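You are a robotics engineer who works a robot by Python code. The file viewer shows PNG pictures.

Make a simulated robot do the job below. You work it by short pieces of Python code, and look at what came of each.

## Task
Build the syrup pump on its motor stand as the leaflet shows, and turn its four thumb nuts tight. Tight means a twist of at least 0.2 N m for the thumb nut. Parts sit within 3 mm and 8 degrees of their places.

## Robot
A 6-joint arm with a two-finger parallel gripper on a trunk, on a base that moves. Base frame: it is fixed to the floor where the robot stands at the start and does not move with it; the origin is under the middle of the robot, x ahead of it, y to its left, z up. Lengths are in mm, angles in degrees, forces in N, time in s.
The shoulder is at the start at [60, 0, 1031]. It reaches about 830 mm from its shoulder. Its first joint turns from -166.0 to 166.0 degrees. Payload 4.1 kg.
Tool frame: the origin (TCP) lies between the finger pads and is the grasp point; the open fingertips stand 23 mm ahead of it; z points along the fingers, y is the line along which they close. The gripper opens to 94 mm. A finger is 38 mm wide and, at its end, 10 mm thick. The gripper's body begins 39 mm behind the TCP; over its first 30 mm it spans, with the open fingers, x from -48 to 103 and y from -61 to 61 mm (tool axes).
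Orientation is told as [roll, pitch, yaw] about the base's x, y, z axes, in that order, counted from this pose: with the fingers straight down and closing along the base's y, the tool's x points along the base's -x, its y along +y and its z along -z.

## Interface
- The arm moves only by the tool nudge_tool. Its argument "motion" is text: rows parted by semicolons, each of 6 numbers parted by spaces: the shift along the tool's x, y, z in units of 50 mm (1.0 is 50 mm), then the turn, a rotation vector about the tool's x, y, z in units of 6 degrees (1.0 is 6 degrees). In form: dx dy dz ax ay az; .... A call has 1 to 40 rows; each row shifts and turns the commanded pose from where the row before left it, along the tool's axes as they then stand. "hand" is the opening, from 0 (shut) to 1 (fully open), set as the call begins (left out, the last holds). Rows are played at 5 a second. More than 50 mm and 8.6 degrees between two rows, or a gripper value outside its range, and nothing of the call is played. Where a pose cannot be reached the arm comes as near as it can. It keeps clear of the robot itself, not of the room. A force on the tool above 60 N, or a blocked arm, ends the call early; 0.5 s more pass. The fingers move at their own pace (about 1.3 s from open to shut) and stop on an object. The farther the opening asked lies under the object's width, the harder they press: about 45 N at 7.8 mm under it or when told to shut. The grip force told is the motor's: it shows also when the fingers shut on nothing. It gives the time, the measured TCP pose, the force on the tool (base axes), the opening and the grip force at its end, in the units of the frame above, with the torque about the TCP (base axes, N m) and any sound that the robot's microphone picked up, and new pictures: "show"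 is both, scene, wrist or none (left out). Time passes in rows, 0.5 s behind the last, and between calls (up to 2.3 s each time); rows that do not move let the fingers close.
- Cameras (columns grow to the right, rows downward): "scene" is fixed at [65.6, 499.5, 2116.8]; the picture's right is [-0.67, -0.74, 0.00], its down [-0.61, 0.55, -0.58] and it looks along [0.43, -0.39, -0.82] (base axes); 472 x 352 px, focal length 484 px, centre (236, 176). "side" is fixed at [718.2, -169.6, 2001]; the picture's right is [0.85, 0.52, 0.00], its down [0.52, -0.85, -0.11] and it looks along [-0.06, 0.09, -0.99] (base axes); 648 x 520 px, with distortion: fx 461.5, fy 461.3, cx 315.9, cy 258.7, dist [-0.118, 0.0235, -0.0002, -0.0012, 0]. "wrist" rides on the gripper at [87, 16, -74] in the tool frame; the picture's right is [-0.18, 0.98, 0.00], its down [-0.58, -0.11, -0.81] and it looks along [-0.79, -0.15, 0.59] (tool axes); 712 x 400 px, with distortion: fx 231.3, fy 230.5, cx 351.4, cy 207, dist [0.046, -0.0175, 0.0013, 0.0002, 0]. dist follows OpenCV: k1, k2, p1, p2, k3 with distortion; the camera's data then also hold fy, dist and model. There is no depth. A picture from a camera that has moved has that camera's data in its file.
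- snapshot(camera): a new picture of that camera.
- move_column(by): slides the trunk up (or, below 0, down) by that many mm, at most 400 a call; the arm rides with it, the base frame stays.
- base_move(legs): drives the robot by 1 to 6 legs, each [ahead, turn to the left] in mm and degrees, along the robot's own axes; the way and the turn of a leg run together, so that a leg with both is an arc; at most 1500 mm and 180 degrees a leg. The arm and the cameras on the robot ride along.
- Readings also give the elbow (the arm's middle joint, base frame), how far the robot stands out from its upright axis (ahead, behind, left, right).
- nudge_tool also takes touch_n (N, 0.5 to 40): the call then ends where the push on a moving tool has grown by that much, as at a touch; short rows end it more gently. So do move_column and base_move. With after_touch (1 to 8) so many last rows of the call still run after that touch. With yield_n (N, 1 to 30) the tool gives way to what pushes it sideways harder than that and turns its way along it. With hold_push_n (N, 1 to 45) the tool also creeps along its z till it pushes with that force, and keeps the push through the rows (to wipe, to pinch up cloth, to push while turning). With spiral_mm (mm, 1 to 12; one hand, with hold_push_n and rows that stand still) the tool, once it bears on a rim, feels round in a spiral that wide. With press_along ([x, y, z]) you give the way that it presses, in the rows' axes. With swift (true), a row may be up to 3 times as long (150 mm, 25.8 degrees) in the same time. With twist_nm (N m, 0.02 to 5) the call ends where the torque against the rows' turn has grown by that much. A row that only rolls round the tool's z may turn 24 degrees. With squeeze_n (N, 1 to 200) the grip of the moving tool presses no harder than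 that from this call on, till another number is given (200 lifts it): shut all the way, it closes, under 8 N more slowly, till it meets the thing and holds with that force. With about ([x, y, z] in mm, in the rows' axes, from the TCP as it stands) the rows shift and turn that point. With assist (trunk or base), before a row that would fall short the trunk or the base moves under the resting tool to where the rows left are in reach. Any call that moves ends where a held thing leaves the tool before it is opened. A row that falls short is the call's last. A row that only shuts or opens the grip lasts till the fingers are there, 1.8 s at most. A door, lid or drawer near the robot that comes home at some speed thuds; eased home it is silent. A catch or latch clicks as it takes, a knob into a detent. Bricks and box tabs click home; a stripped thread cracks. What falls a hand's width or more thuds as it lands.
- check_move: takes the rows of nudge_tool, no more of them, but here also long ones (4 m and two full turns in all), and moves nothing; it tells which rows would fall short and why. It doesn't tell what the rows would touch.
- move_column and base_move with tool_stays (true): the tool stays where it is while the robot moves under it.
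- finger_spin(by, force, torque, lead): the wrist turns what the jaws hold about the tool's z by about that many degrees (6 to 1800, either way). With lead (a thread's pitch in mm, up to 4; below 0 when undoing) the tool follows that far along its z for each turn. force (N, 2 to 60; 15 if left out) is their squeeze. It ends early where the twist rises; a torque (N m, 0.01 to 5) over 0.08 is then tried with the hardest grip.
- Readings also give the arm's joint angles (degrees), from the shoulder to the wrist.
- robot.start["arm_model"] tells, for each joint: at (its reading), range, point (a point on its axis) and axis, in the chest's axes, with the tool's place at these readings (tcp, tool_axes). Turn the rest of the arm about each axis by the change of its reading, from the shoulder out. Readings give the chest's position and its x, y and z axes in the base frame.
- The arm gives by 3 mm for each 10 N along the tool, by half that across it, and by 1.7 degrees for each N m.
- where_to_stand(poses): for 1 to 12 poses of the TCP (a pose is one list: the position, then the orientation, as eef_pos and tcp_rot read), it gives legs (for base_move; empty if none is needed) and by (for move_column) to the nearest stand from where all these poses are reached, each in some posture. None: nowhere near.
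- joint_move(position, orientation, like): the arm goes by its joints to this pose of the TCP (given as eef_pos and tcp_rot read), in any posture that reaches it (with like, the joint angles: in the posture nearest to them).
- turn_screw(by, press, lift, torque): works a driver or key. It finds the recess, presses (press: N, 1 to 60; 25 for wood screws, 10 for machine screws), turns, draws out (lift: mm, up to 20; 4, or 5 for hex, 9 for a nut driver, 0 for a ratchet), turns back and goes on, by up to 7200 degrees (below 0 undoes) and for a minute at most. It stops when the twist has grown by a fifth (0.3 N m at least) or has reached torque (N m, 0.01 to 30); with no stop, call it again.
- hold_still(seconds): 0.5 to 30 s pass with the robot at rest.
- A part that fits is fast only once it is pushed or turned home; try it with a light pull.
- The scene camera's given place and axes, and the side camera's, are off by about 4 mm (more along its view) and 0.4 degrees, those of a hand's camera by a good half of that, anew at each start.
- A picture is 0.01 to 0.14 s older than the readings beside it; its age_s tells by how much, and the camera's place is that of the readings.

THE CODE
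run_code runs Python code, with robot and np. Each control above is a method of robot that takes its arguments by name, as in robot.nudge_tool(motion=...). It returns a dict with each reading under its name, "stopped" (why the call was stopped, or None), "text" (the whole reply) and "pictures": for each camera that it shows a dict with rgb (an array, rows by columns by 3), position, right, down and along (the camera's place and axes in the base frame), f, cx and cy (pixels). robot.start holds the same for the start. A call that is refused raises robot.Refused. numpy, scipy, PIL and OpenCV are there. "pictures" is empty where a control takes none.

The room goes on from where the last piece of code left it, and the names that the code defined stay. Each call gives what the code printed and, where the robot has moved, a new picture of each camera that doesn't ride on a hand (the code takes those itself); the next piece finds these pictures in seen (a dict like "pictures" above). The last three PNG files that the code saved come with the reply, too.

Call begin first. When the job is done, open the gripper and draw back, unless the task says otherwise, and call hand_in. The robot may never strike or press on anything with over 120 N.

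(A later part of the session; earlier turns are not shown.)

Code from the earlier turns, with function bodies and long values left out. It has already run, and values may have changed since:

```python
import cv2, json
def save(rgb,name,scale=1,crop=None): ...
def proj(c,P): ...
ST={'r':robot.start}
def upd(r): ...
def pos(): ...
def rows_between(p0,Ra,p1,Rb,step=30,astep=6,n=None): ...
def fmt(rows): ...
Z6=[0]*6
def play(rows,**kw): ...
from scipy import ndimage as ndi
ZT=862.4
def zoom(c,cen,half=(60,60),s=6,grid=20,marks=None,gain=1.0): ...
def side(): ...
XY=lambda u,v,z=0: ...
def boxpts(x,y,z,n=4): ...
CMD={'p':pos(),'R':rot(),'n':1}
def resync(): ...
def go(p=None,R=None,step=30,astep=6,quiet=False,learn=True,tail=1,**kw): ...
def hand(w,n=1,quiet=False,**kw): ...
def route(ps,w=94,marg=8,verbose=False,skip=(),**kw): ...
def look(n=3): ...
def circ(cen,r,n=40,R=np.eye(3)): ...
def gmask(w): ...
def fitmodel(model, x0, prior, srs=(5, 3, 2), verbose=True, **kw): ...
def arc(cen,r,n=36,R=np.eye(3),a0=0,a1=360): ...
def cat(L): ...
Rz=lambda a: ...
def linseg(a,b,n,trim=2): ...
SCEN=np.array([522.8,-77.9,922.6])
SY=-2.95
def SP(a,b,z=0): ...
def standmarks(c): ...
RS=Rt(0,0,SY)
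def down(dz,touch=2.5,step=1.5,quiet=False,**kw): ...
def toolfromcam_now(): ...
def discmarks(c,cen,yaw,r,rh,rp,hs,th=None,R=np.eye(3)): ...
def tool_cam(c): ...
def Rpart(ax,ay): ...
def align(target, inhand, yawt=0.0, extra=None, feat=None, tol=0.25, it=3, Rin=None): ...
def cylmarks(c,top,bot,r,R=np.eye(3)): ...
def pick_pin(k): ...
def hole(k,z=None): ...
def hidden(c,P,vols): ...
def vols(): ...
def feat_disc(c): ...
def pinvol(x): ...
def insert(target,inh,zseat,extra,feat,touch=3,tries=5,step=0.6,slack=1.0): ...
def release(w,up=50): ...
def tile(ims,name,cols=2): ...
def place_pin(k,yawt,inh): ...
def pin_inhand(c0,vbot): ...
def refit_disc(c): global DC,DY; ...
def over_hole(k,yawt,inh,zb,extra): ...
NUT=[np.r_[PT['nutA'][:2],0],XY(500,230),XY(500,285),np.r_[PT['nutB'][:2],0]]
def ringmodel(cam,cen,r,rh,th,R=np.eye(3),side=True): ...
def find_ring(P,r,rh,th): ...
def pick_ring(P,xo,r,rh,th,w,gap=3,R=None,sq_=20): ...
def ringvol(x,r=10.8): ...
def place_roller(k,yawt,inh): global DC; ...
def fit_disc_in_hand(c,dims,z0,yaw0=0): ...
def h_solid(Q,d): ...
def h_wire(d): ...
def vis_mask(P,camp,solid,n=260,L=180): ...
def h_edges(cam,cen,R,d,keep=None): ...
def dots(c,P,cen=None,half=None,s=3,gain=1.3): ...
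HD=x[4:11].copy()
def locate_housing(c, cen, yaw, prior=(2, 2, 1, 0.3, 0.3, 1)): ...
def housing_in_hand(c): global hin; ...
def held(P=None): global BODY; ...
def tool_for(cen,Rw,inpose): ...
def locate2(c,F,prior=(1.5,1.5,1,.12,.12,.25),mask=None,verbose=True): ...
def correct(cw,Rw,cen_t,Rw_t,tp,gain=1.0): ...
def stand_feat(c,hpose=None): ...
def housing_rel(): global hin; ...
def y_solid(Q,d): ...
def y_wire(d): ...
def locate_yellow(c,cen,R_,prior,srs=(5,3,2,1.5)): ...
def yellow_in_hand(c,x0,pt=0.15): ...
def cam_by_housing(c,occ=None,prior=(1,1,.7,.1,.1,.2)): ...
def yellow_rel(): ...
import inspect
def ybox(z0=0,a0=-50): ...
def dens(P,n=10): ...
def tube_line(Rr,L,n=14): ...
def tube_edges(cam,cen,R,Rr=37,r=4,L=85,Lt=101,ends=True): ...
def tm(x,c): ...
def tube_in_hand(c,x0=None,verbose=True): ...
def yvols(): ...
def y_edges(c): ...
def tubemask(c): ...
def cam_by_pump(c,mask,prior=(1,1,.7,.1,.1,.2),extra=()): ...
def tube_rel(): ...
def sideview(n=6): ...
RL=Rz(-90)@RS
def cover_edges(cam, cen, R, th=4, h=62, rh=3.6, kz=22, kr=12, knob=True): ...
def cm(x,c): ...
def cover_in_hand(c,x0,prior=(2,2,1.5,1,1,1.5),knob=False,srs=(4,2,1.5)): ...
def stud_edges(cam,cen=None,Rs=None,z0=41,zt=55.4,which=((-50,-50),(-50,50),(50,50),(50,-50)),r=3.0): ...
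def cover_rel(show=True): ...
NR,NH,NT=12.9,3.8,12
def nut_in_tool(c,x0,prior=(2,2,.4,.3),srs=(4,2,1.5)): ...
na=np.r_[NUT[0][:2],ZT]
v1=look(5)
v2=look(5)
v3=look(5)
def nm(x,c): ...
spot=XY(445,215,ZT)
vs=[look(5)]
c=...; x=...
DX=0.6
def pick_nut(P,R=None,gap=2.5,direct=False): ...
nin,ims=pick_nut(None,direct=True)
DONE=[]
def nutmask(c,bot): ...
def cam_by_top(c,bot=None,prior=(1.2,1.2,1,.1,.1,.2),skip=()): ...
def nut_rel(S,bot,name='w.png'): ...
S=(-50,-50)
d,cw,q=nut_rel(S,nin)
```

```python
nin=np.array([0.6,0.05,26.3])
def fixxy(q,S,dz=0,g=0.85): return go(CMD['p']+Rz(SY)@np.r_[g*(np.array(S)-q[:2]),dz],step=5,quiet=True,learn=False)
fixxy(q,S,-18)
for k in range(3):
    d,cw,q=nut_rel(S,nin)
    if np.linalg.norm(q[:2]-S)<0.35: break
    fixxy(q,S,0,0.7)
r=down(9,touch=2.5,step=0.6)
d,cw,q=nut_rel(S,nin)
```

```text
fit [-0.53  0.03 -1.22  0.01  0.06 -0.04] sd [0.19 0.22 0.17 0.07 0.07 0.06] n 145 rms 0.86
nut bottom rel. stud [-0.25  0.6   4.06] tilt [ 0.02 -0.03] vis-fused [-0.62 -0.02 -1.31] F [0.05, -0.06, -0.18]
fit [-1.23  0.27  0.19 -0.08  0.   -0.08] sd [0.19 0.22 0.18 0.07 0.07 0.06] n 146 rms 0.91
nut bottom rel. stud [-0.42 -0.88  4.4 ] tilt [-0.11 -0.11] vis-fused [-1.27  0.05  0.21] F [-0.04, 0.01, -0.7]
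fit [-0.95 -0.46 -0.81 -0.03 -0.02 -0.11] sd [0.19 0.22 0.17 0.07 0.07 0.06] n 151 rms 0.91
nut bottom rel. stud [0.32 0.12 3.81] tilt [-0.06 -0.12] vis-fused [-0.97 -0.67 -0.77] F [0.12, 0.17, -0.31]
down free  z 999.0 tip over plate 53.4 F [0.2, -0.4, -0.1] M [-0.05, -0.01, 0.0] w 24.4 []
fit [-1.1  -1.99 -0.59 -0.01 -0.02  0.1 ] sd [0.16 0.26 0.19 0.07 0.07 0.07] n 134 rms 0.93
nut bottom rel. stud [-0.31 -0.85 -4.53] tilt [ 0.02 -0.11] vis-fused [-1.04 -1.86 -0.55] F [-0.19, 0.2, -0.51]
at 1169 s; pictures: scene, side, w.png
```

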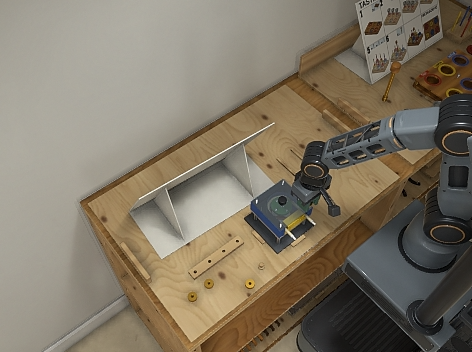

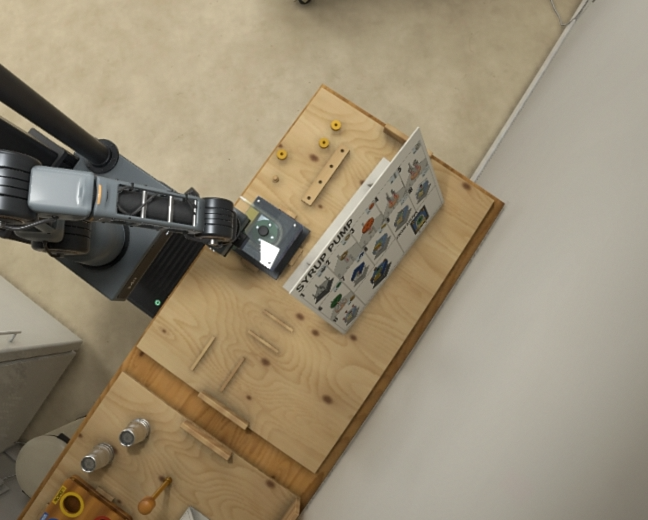

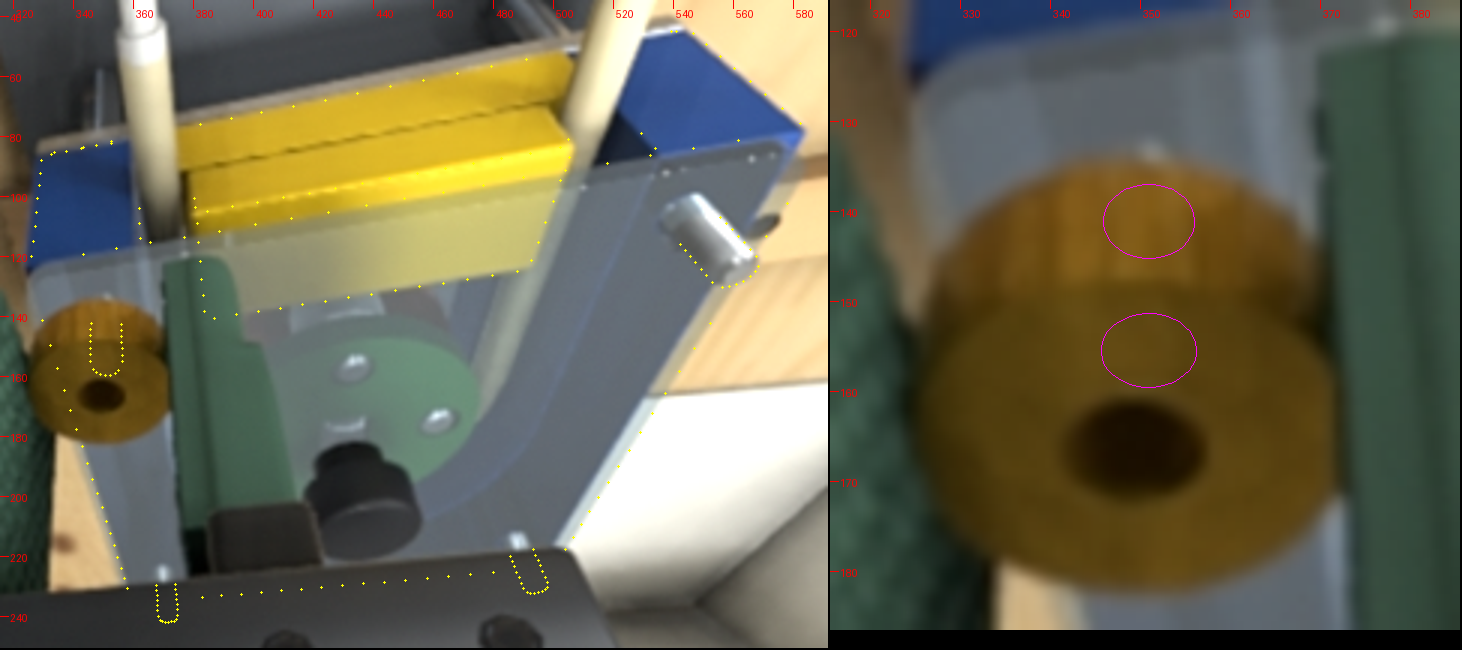

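```python
go(CMD['p']+Rz(SY)@[0.2,0.5,0],quiet=True,learn=False)
r=down(8,touch=2.5,step=0.5)
print(r['text'])
d,cw,q=nut_rel(S,nin)
```

```text
down TOUCH  z 998.3 tip over plate 52.7 F [0.3, -2.0, -1.4] M [0.0, 0.0, -0.01] w 24.4 []
time: 1170.2
eef_pos: [472.5, -125.9, 998.4]
tcp_rot: [0.1, 0.0, -2.9]
wrist_force: [0.3, -2.0, -1.4]
moment: [0.0, 0.0, -0.01]
gripper_width: 24.4
grasp_force: 25.4
joint angles: [-32.9, 8.4, 0.0, 127.5, -0.1, 44.1, 33.2]
elbow: [246.6, -256.7, 1394.6]
joints allow a turn about the tool's z of: [140.0, -200.0]
trunk travel left (down, up): [-518.0, 72.0]
robot x, y, heading: [117.1, -292.4, -2.7]
stands out: [404.0, 261.0, 272.0, 268.0]
chest position: [116.6, -293.9, 1087.5]
chest axes: [[0.9989, -0.0465, 0.0], [0.0465, 0.9989, 0.0], [0.0, 0.0, 1.0]]
stopped in row 3: the force on the tool changed by as much as was asked; the commanded pose now lies on the row's line, as far along as the tool got
fit [-1.37 -1.63 -0.07 -0.1   0.01  0.42] sd [0.17 0.25 0.18 0.07 0.07 0.06] n 136 rms 0.91
nut bottom rel. stud [ 0.14 -1.4  -5.75] tilt [-0.06 -0.01] vis-fused [-1.23 -1.14 -0.06] F [0.0, -1.27, -1.91]
at 1171 s; pictures: scene, side, w.png
```

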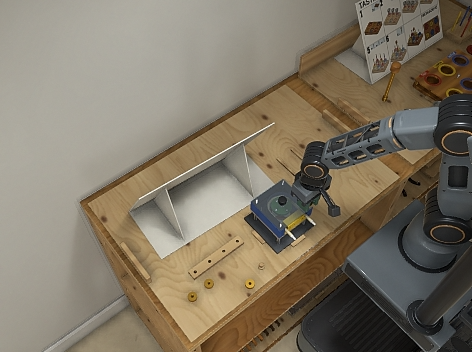

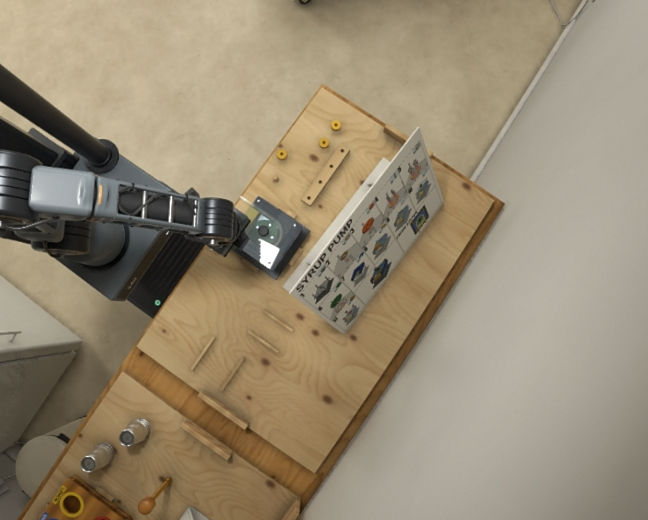

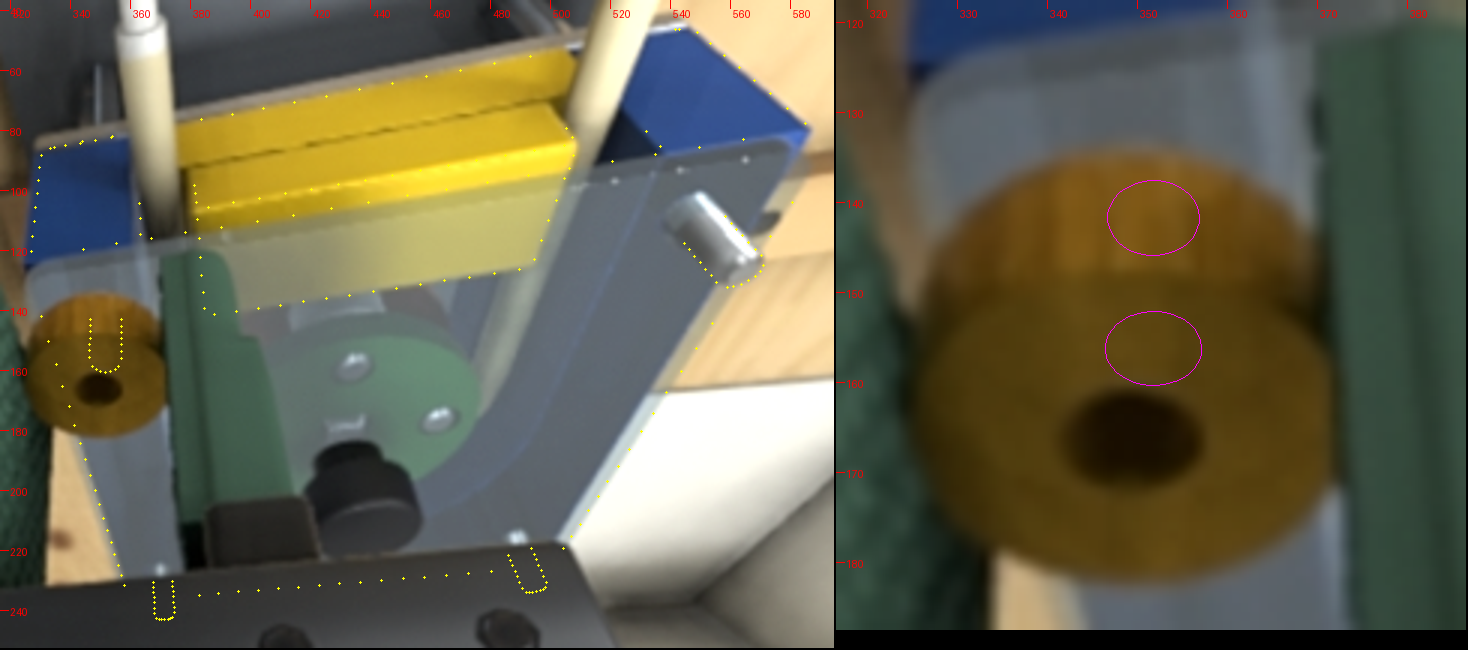

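```python
go(CMD['p']+[0,-0.3,-0.6],quiet=False,learn=False,tail=3)
r=upd(robot.finger_spin(by=360,force=15,torque=0.35,lead=1.0))
print(r['text']);resync()
c=look(5)
save(zoom(c,(356,150),(130,100),5,gain=1.3),'w.png')
```

```text
t 1171.6 pos [472.5, -125.8, 998.4] rot [0.0, 0.0, -2.9] F [-2.1, -3.3, 0.6] M [0.01, 0.03, 0.02] w 24.4 g 25.4 | stop: None ['mean force: [-1.8, -2.9, 0.38]', "joints allow a turn about the tool's z of: [140.0, -200.0]"]
time: 1198.2
eef_pos: [472.0, -124.9, 995.4]
tcp_rot: [-0.3, -0.4, -2.8]
wrist_force: [-0.1, -0.5, -0.1]
mean force: [-0.07, -0.08, 0.23]
moment: [-0.01, -0.02, 0.01]
gripper_width: 39.0
grasp_force: 0.1
joint angles: [-33.2, 8.5, 0.0, 127.7, -0.6, 43.7, 33.7]
elbow: [249.0, -254.7, 1391.4]
trunk travel left (down, up): [-518.0, 72.0]
robot x, y, heading: [117.1, -292.4, -2.7]
stands out: [402.0, 261.0, 272.0, 268.0]
chest position: [116.6, -293.8, 1087.6]
chest axes: [[0.9989, -0.0464, 0.0], [0.0464, 0.9989, -0.0001], [0.0, 0.0001, 1.0]]
fingers rolled: 360.0
strokes: 4
at 1199 s; pictures: scene, side, w.png
```

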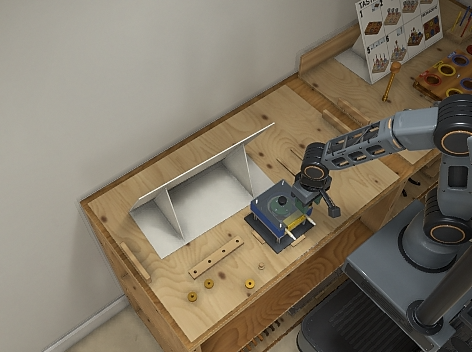

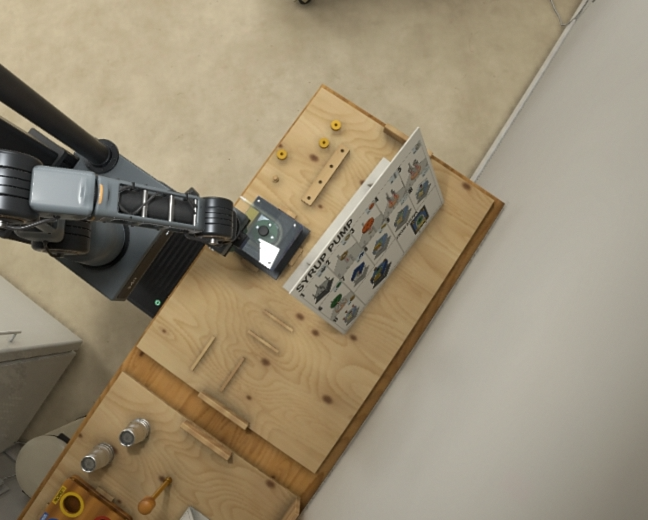

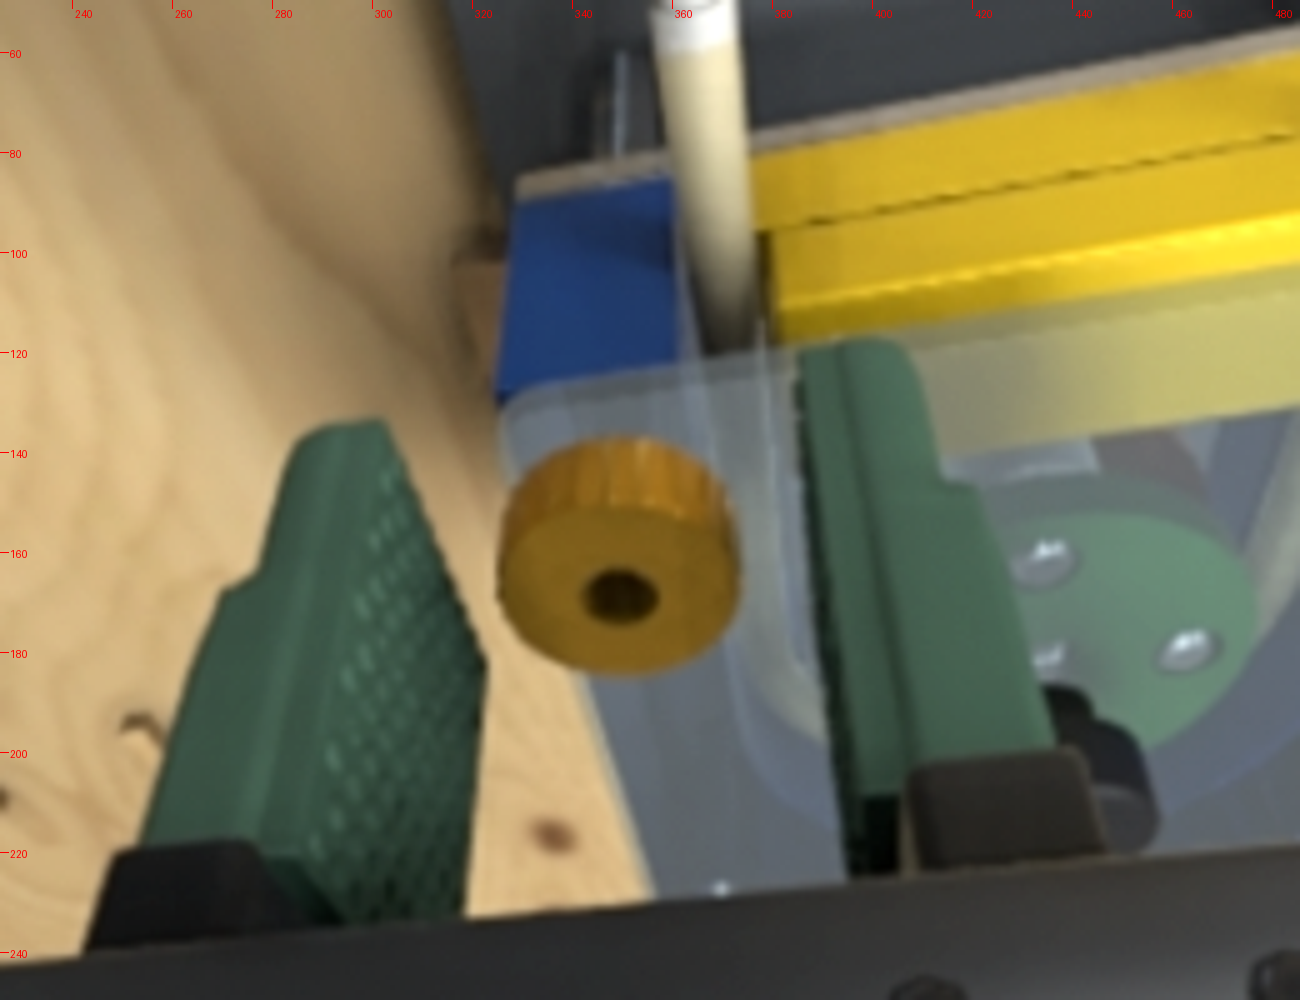

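```python
def nut_state(S,z0=61,name=None):
    c=look(5);d,P=cam_by_top(c,None,skip=(S,))
    x=fitmodel(lambda x:[(d,*cat([arc(SP(S[0]+x[1],S[1]+x[2],x[0]),NH,16),ringmodel(d,SP(S[0]+x[1],S[1]+x[2],x[0]),NR,NH,9.8)]),gmask(c['w']+1))],[z0,0,0],[4,.15,.5],srs=(6,3,1.5),minS=2,verbose=False)
    tq=Rz(SY).T@(d['fp']+d['fR'][:,2]*18-SCEN)
    print('nut top',x.round(2),'| tool axis rel stud',(tq[:2]-S).round(2),'tips over plate',(tq[2]-5).round(1),'pose z',pos()[2])
    z=zoom(d,proj(d,SP(*S,x[0]-5)),(45,40),7,grid=10,gain=1.3,marks=[proj(d,circ(SP(*S,x[0]),NR))])
    if name: save(z,name)
    return x[0],tq,z
h0,tq,z0=nut_state(S)
r=upd(robot.finger_spin(by=720,force=15,torque=0.35,lead=1.0));print([l for l in r['text'].split('\n')][-6:]);resync()
h1,tq,z1=nut_state(S,h0-2)
tile([z0,z1],'w.png')
```

```text
fit [-2.13 -1.11  0.95  0.04  0.01  0.12] sd [0.15 0.25 0.17 0.07 0.07 0.07] n 127 rms 0.90
nut top [60.08  0.22 -1.15] | tool axis rel stud [-0.71 -1.2 ] tips over plate 50.5 pose z 995.4
['robot x, y, heading: [117.1, -292.4, -2.7]', 'stands out: [401.0, 261.0, 272.0, 268.0]', 'chest position: [116.6, -293.8, 1087.6]', 'chest axes: [[0.9989, -0.0464, 0.0], [0.0464, 0.9989, -0.0001], [0.0, 0.0001, 1.0]]', 'fingers rolled: 720.0', 'strokes: 6']
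fit [-1.02 -1.46  0.19  0.07  0.    0.12] sd [0.14 0.25 0.16 0.07 0.06 0.06] n 122 rms 0.87
nut top [57.91  0.2  -1.2 ] | tool axis rel stud [-1.26 -1.2 ] tips over plate 48.6 pose z 993.6
at 1249 s; pictures: scene, side, w.png
```

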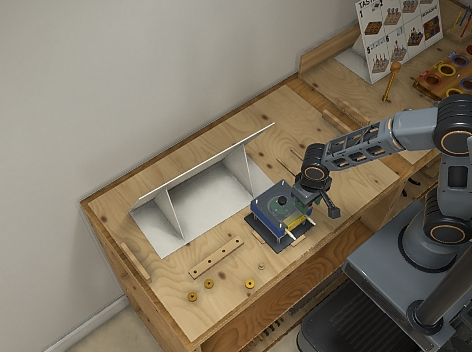

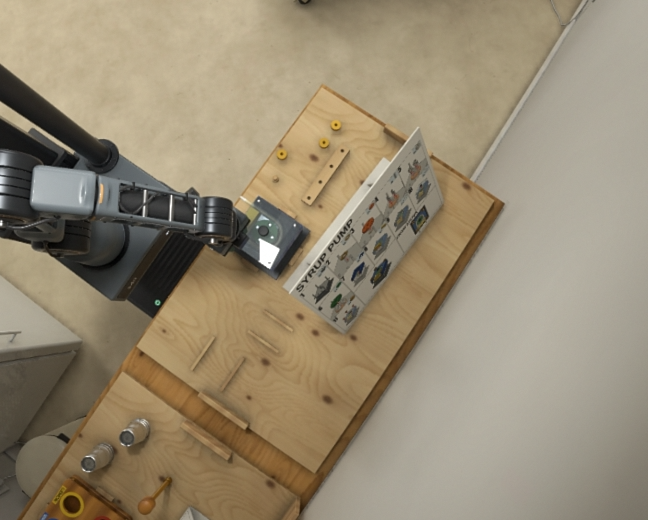

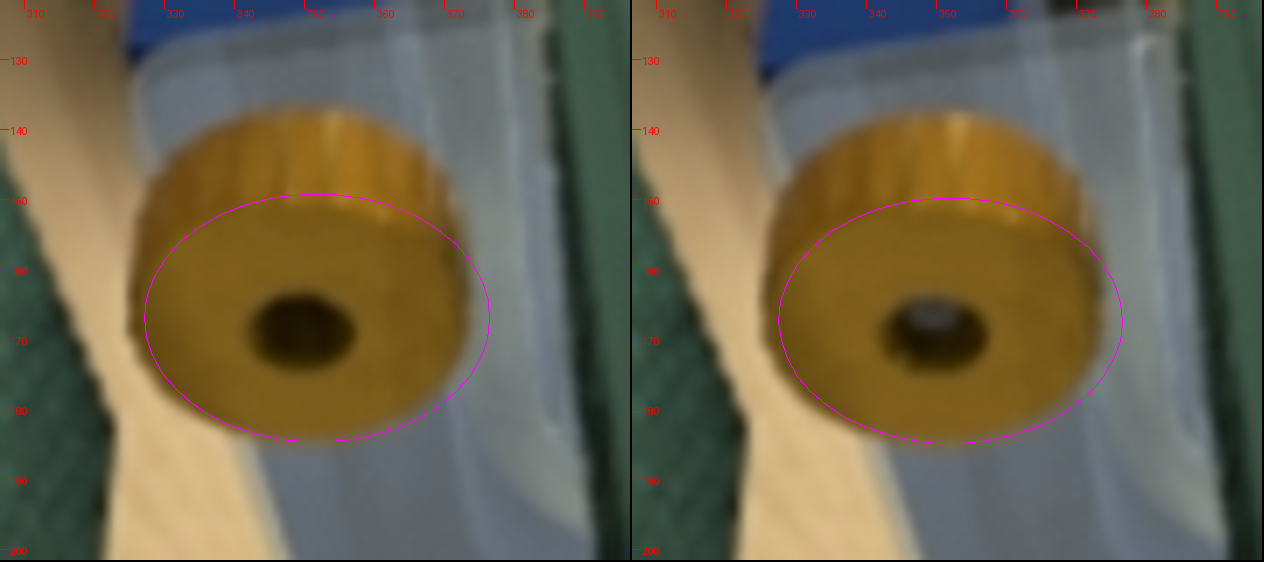

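```python
go(CMD['p']+Rz(SY)@[0.9,0,0.3],quiet=True,learn=False)
r=upd(robot.finger_spin(by=1800,force=15,torque=0.35,lead=1.0));print(r['text']);resync()
h2,tq,z1=nut_state(S,54.5,'w.png')
```

```text
time: 1298.8
eef_pos: [470.7, -124.1, 991.0]
tcp_rot: [-0.1, -0.4, -52.8]
wrist_force: [0.2, 0.1, -0.8]
mean force: [-0.21, -0.14, 0.07]
moment: [0.07, -0.03, 0.03]
gripper_width: 39.9
grasp_force: 0.1
joint angles: [-33.3, 9.2, 0.0, 127.9, -0.6, 42.9, 83.8]
elbow: [251.4, -254.5, 1393.4]
trunk travel left (down, up): [-518.0, 72.0]
robot x, y, heading: [117.1, -292.4, -2.7]
stands out: [402.0, 261.0, 293.0, 268.0]
chest position: [116.6, -293.9, 1087.6]
chest axes: [[0.9989, -0.0464, 0.0], [0.0464, 0.9989, -0.0001], [0.0, 0.0001, 1.0]]
fingers rolled: 399.0
strokes: 6
stopped: the twist at the wrist rose to the torque asked for
fit [-1.29  0.52  1.3  -0.03  0.03 -0.12] sd [0.14 0.24 0.15 0.08 0.07 0.05] n 77 rms 0.67
nut top [57.41  0.17 -0.57] | tool axis rel stud [-0.96  0.95] tips over plate 47.0 pose z 991.0
at 1299 s; pictures: scene, side, w.png
```

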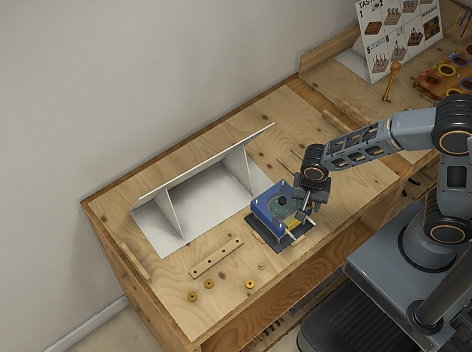

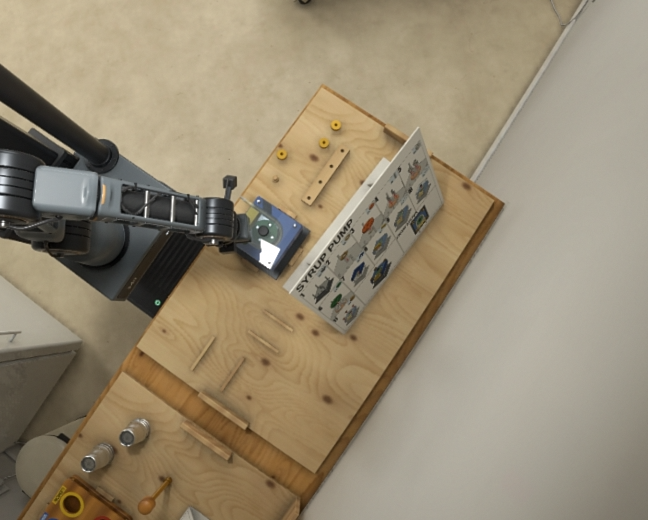

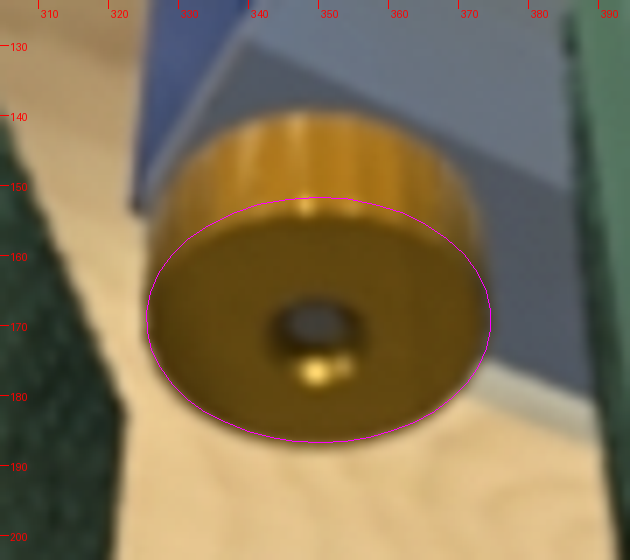

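```python
def torque_check(lim=0.3,step=0.6,nmax=14):
    resync()
    m0=np.mean([upd(robot.hold_still(seconds=0.5))['moment'][2] for _ in range(3)])
    r=hand(0,n=3,squeeze_n=200,quiet=True);print('w',r['gripper_width'],'F',r['mean force'],'grip',r['grasp_force'])
    a=look(3);out=[]
    for k in range(nmax):
        r=play([np.array([0,0,0,0,0,step/6]),Z6,Z6]) if False else go(R=Rz(-step)@CMD['R'],quiet=True,learn=False,tail=2)
        m=np.mean([r['moment'][2],upd(robot.hold_still(seconds=0.5))['moment'][2]])-m0;out.append(round(float(m),2))
        if abs(m)>=lim or r['stopped']: break
    b=look(3);ms=[upd(robot.hold_still(seconds=0.5))['moment'][2]-m0 for _ in range(3)]
    print('moments',out,'held',np.round(ms,2),'turned',(k+1)*step,[l for l in r['text'].split('\n') if 'sound' in l])
    hand(40,n=2,quiet=True)
    return a,b
a_,b_=torque_check()
tile([zoom(k,(350,160),(45,40),7,grid=10,gain=1.3) for k in(a_,b_)],'w.png')
```

```text
w 24.5 F [-0.17, -0.05, 0.02] grip 45.4
moments [0.17, 0.19, 0.12, 0.18, 0.11, 0.15, 0.18, 0.17, 0.17, 0.14, 0.14, 0.19, 0.19, 0.19] held [0.11 0.1  0.11] turned 8.4 []
at 1324 s; pictures: scene, side, w.png
```

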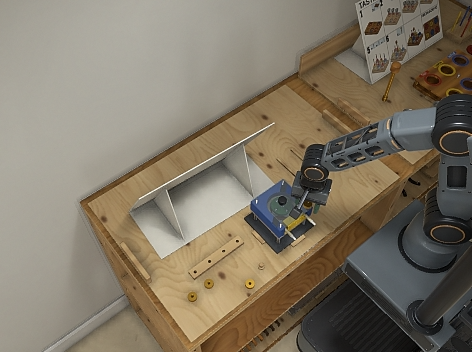

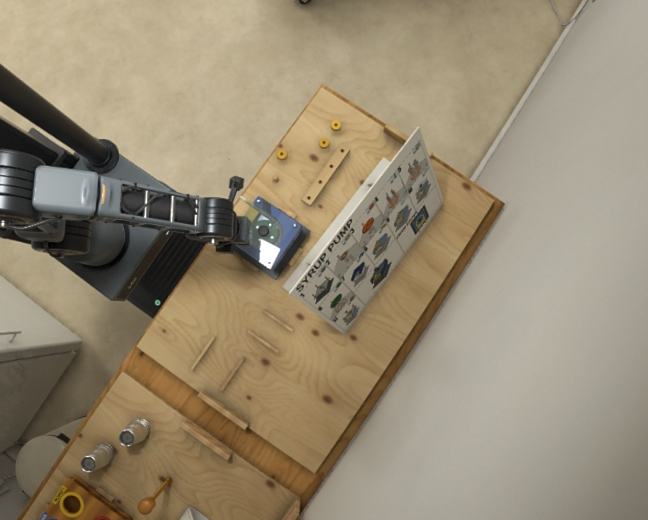

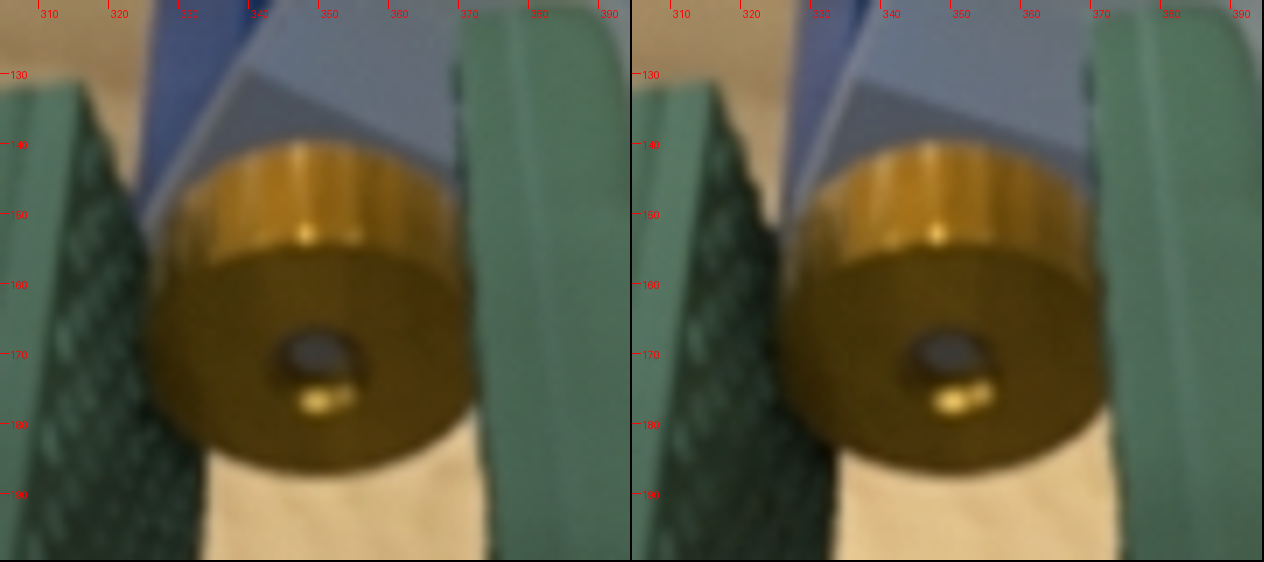

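```python
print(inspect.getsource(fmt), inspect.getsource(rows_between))
def twist(deg,rate,lim,dz=0.):
    n=int(np.ceil(abs(deg)/rate));y0=ST['r']['joint angles'][6]
    rows=rows_between(CMD['p'],CMD['R'],CMD['p']-[0,0,dz],Rz(-deg)@CMD['R'],n=n)
    r=play(rows,twist_nm=lim)
    if r['stopped']: CMD['R']=Rz(-(r['joint angles'][6]-y0))@CMD['R']
    else: CMD['R']=Rz(-deg)@CMD['R'];CMD['p']=CMD['p']-[0,0,dz]
    print('turned %.1f'%(r['joint angles'][6]-y0),'M',r['moment'],'F',r['wrist_force'],'|',r['stopped'],[l for l in r['text'].split('\n') if 'sound' in l])
    return r
r=hand(0,n=3,squeeze_n=200,quiet=True)
a_=look(4)
r=twist(30,1.0,0.3)
print([upd(robot.hold_still(seconds=0.5))['moment'][2] for _ in range(5)])
b_=look(4)
tile([zoom(k,(350,160),(35,35),12,grid=10,gain=1.6) for k in(a_,b_)],'w.png')
```

```text
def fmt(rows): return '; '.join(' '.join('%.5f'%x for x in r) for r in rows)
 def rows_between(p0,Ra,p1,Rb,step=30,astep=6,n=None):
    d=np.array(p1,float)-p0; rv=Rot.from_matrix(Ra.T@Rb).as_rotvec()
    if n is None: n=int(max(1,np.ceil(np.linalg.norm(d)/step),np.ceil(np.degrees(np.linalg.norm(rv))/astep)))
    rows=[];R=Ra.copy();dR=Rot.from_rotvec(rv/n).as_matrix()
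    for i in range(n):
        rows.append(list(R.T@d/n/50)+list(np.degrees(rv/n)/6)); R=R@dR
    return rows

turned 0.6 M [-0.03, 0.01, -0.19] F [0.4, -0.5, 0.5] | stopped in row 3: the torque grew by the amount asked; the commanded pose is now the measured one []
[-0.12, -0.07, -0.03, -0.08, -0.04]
at 1330 s; pictures: scene, side, w.png
```

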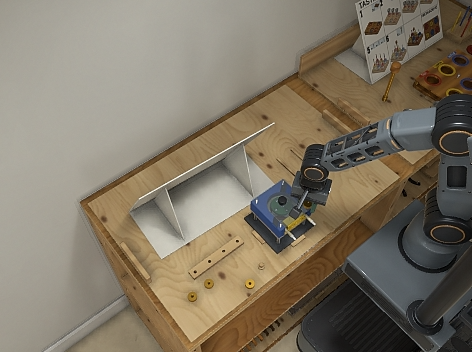

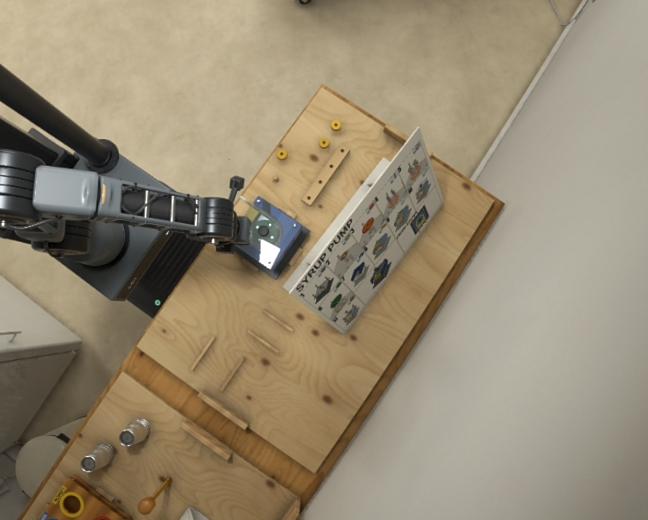

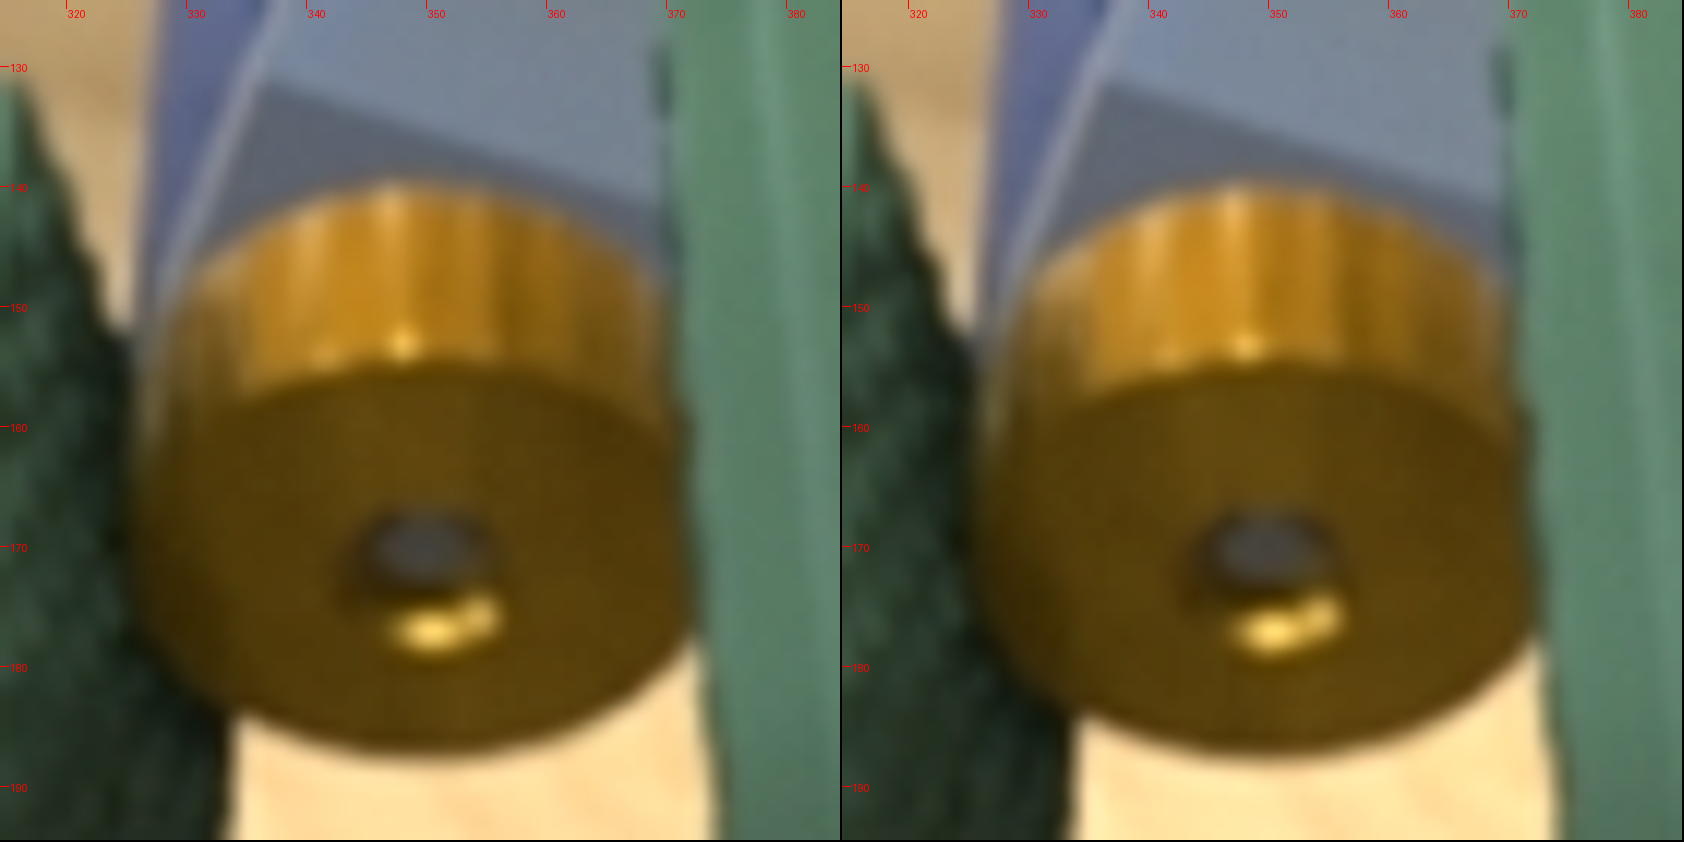

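```python
resync()
print([upd(robot.hold_still(seconds=0.5))['moment'][2] for _ in range(3)])
r=twist(20,0.5,0.4)
hand(40,n=2)
```

```text
[-0.01, -0.01, 0.0]
turned 19.2 M [0.02, 0.03, 0.32] F [0.0, 0.6, -0.2] | None []
t 1346.9 pos [471.0, -122.7, 990.4] rot [-0.1, -0.5, -81.5] F [-0.9, -0.4, 0.0] M [0.01, 0.01, -0.01] w 39.7 g 0.0 | stop: None ['mean force: [-0.16, 0.08, 0.19]', "joints allow a turn about the tool's z of: [60.0, -280.0]"]
at 1347 s; pictures: scene, side
```

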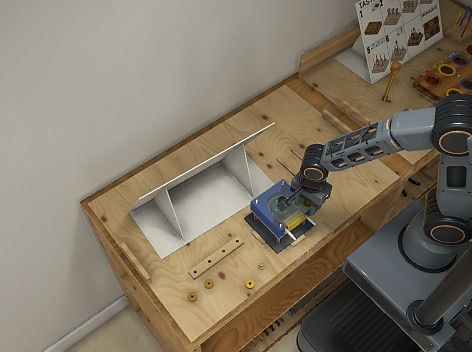

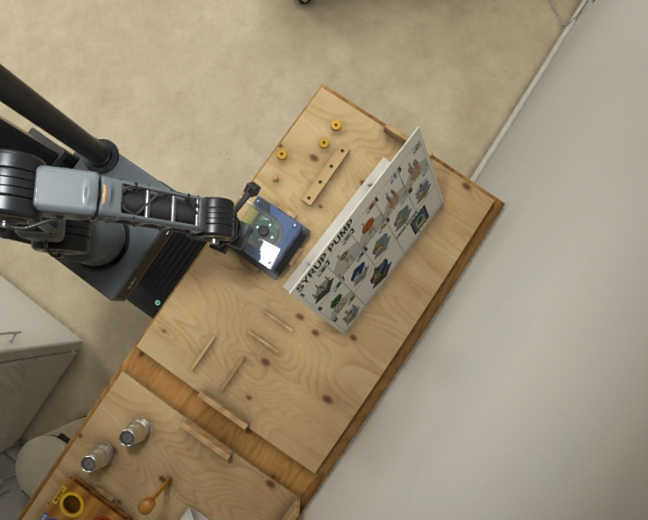

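```python
KNOWN=('time','eef_pos','tcp_rot','wrist_force','mean force','moment','gripper_width','grasp_force','joint angles','elbow','joints allow','trunk','robot x','stands out','chest')
def extra(r): return [l for l in r['text'].split('\n') if not l.startswith(KNOWN)]
def twist(deg,rate,lim,dz=0.):
    n=int(np.ceil(abs(deg)/rate));y0=ST['r']['joint angles'][6]
    rows=rows_between(CMD['p'],CMD['R'],CMD['p']-[0,0,dz],Rz(-deg)@CMD['R'],n=n)
    r=play(rows,twist_nm=lim)
    if r['stopped']: CMD['R']=Rz(-(r['joint angles'][6]-y0))@CMD['R']
    else: CMD['R']=Rz(-deg)@CMD['R'];CMD['p']=CMD['p']-[0,0,dz]
    print('turned %.1f'%(r['joint angles'][6]-y0),'M',r['moment'],'F',r['wrist_force'],extra(r))
    return r
def ribs(c,zmid=None):
    # brightness round the knurl, against the angle in the tool frame
    t=tool_cam(c);x=fitmodel(lambda x:[(t,*ringmodel(t,np.r_[x,14.3],NR,NH,9.8),gmask(c['w']+1))],[-2,0],[3,2],srs=(5,3,1.5),minS=2,verbose=False)
    an=np.radians(np.arange(-45,65,0.5));out=[]
    for z in np.linspace(15.5,22.5,12):
        uv=proj(t,np.c_[x[0]+NR*np.cos(an),x[1]+NR*np.sin(an),0*an+z]);out.append(ndi.map_coordinates(c['rgb'].astype(float).mean(2),[uv[:,1],uv[:,0]],order=3))
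    p=np.log(np.mean(out,0));p=p-ndi.gaussian_filter1d(p,16);w=np.hanning(len(p))
    return {N:(round(abs(f),3),round(float(np.degrees(np.angle(f))/N),1)) for N in(20,22,24,26) for f in [(p*w*np.exp(1j*N*an)).sum()/w.sum()]}
r=hand(0,n=3,squeeze_n=200,quiet=True);print(r['moment'],r['mean force'])
a_=look(4)
r=twist(4,0.1,0.6)
print([upd(robot.hold_still(seconds=0.5))['moment'][2] for _ in range(6)])
b_=look(4)
print(ribs(a_),ribs(b_),sep='\n')
tile([zoom(k,(350,160),(35,35),12,grid=10,gain=1.6) for k in(a_,b_)],'w.png')
```

```text
[0.0, 0.02, 0.05] [0.02, -0.06, 0.13]
turned 3.2 M [0.02, 0.0, 0.26] F [0.1, 4.2, -0.2] []
[0.13, 0.1, 0.09, 0.08, 0.06, 0.07]
{20: (np.float64(0.017), -4.7), 22: (np.float64(0.014), -1.9), 24: (np.float64(0.014), -0.0), 26: (np.float64(0.012), 0.9)}
{20: (np.float64(0.021), -6.1), 22: (np.float64(0.021), -3.2), 24: (np.float64(0.023), -1.2), 26: (np.float64(0.02), 0.0)}
at 1361 s; pictures: scene, side, w.png
```

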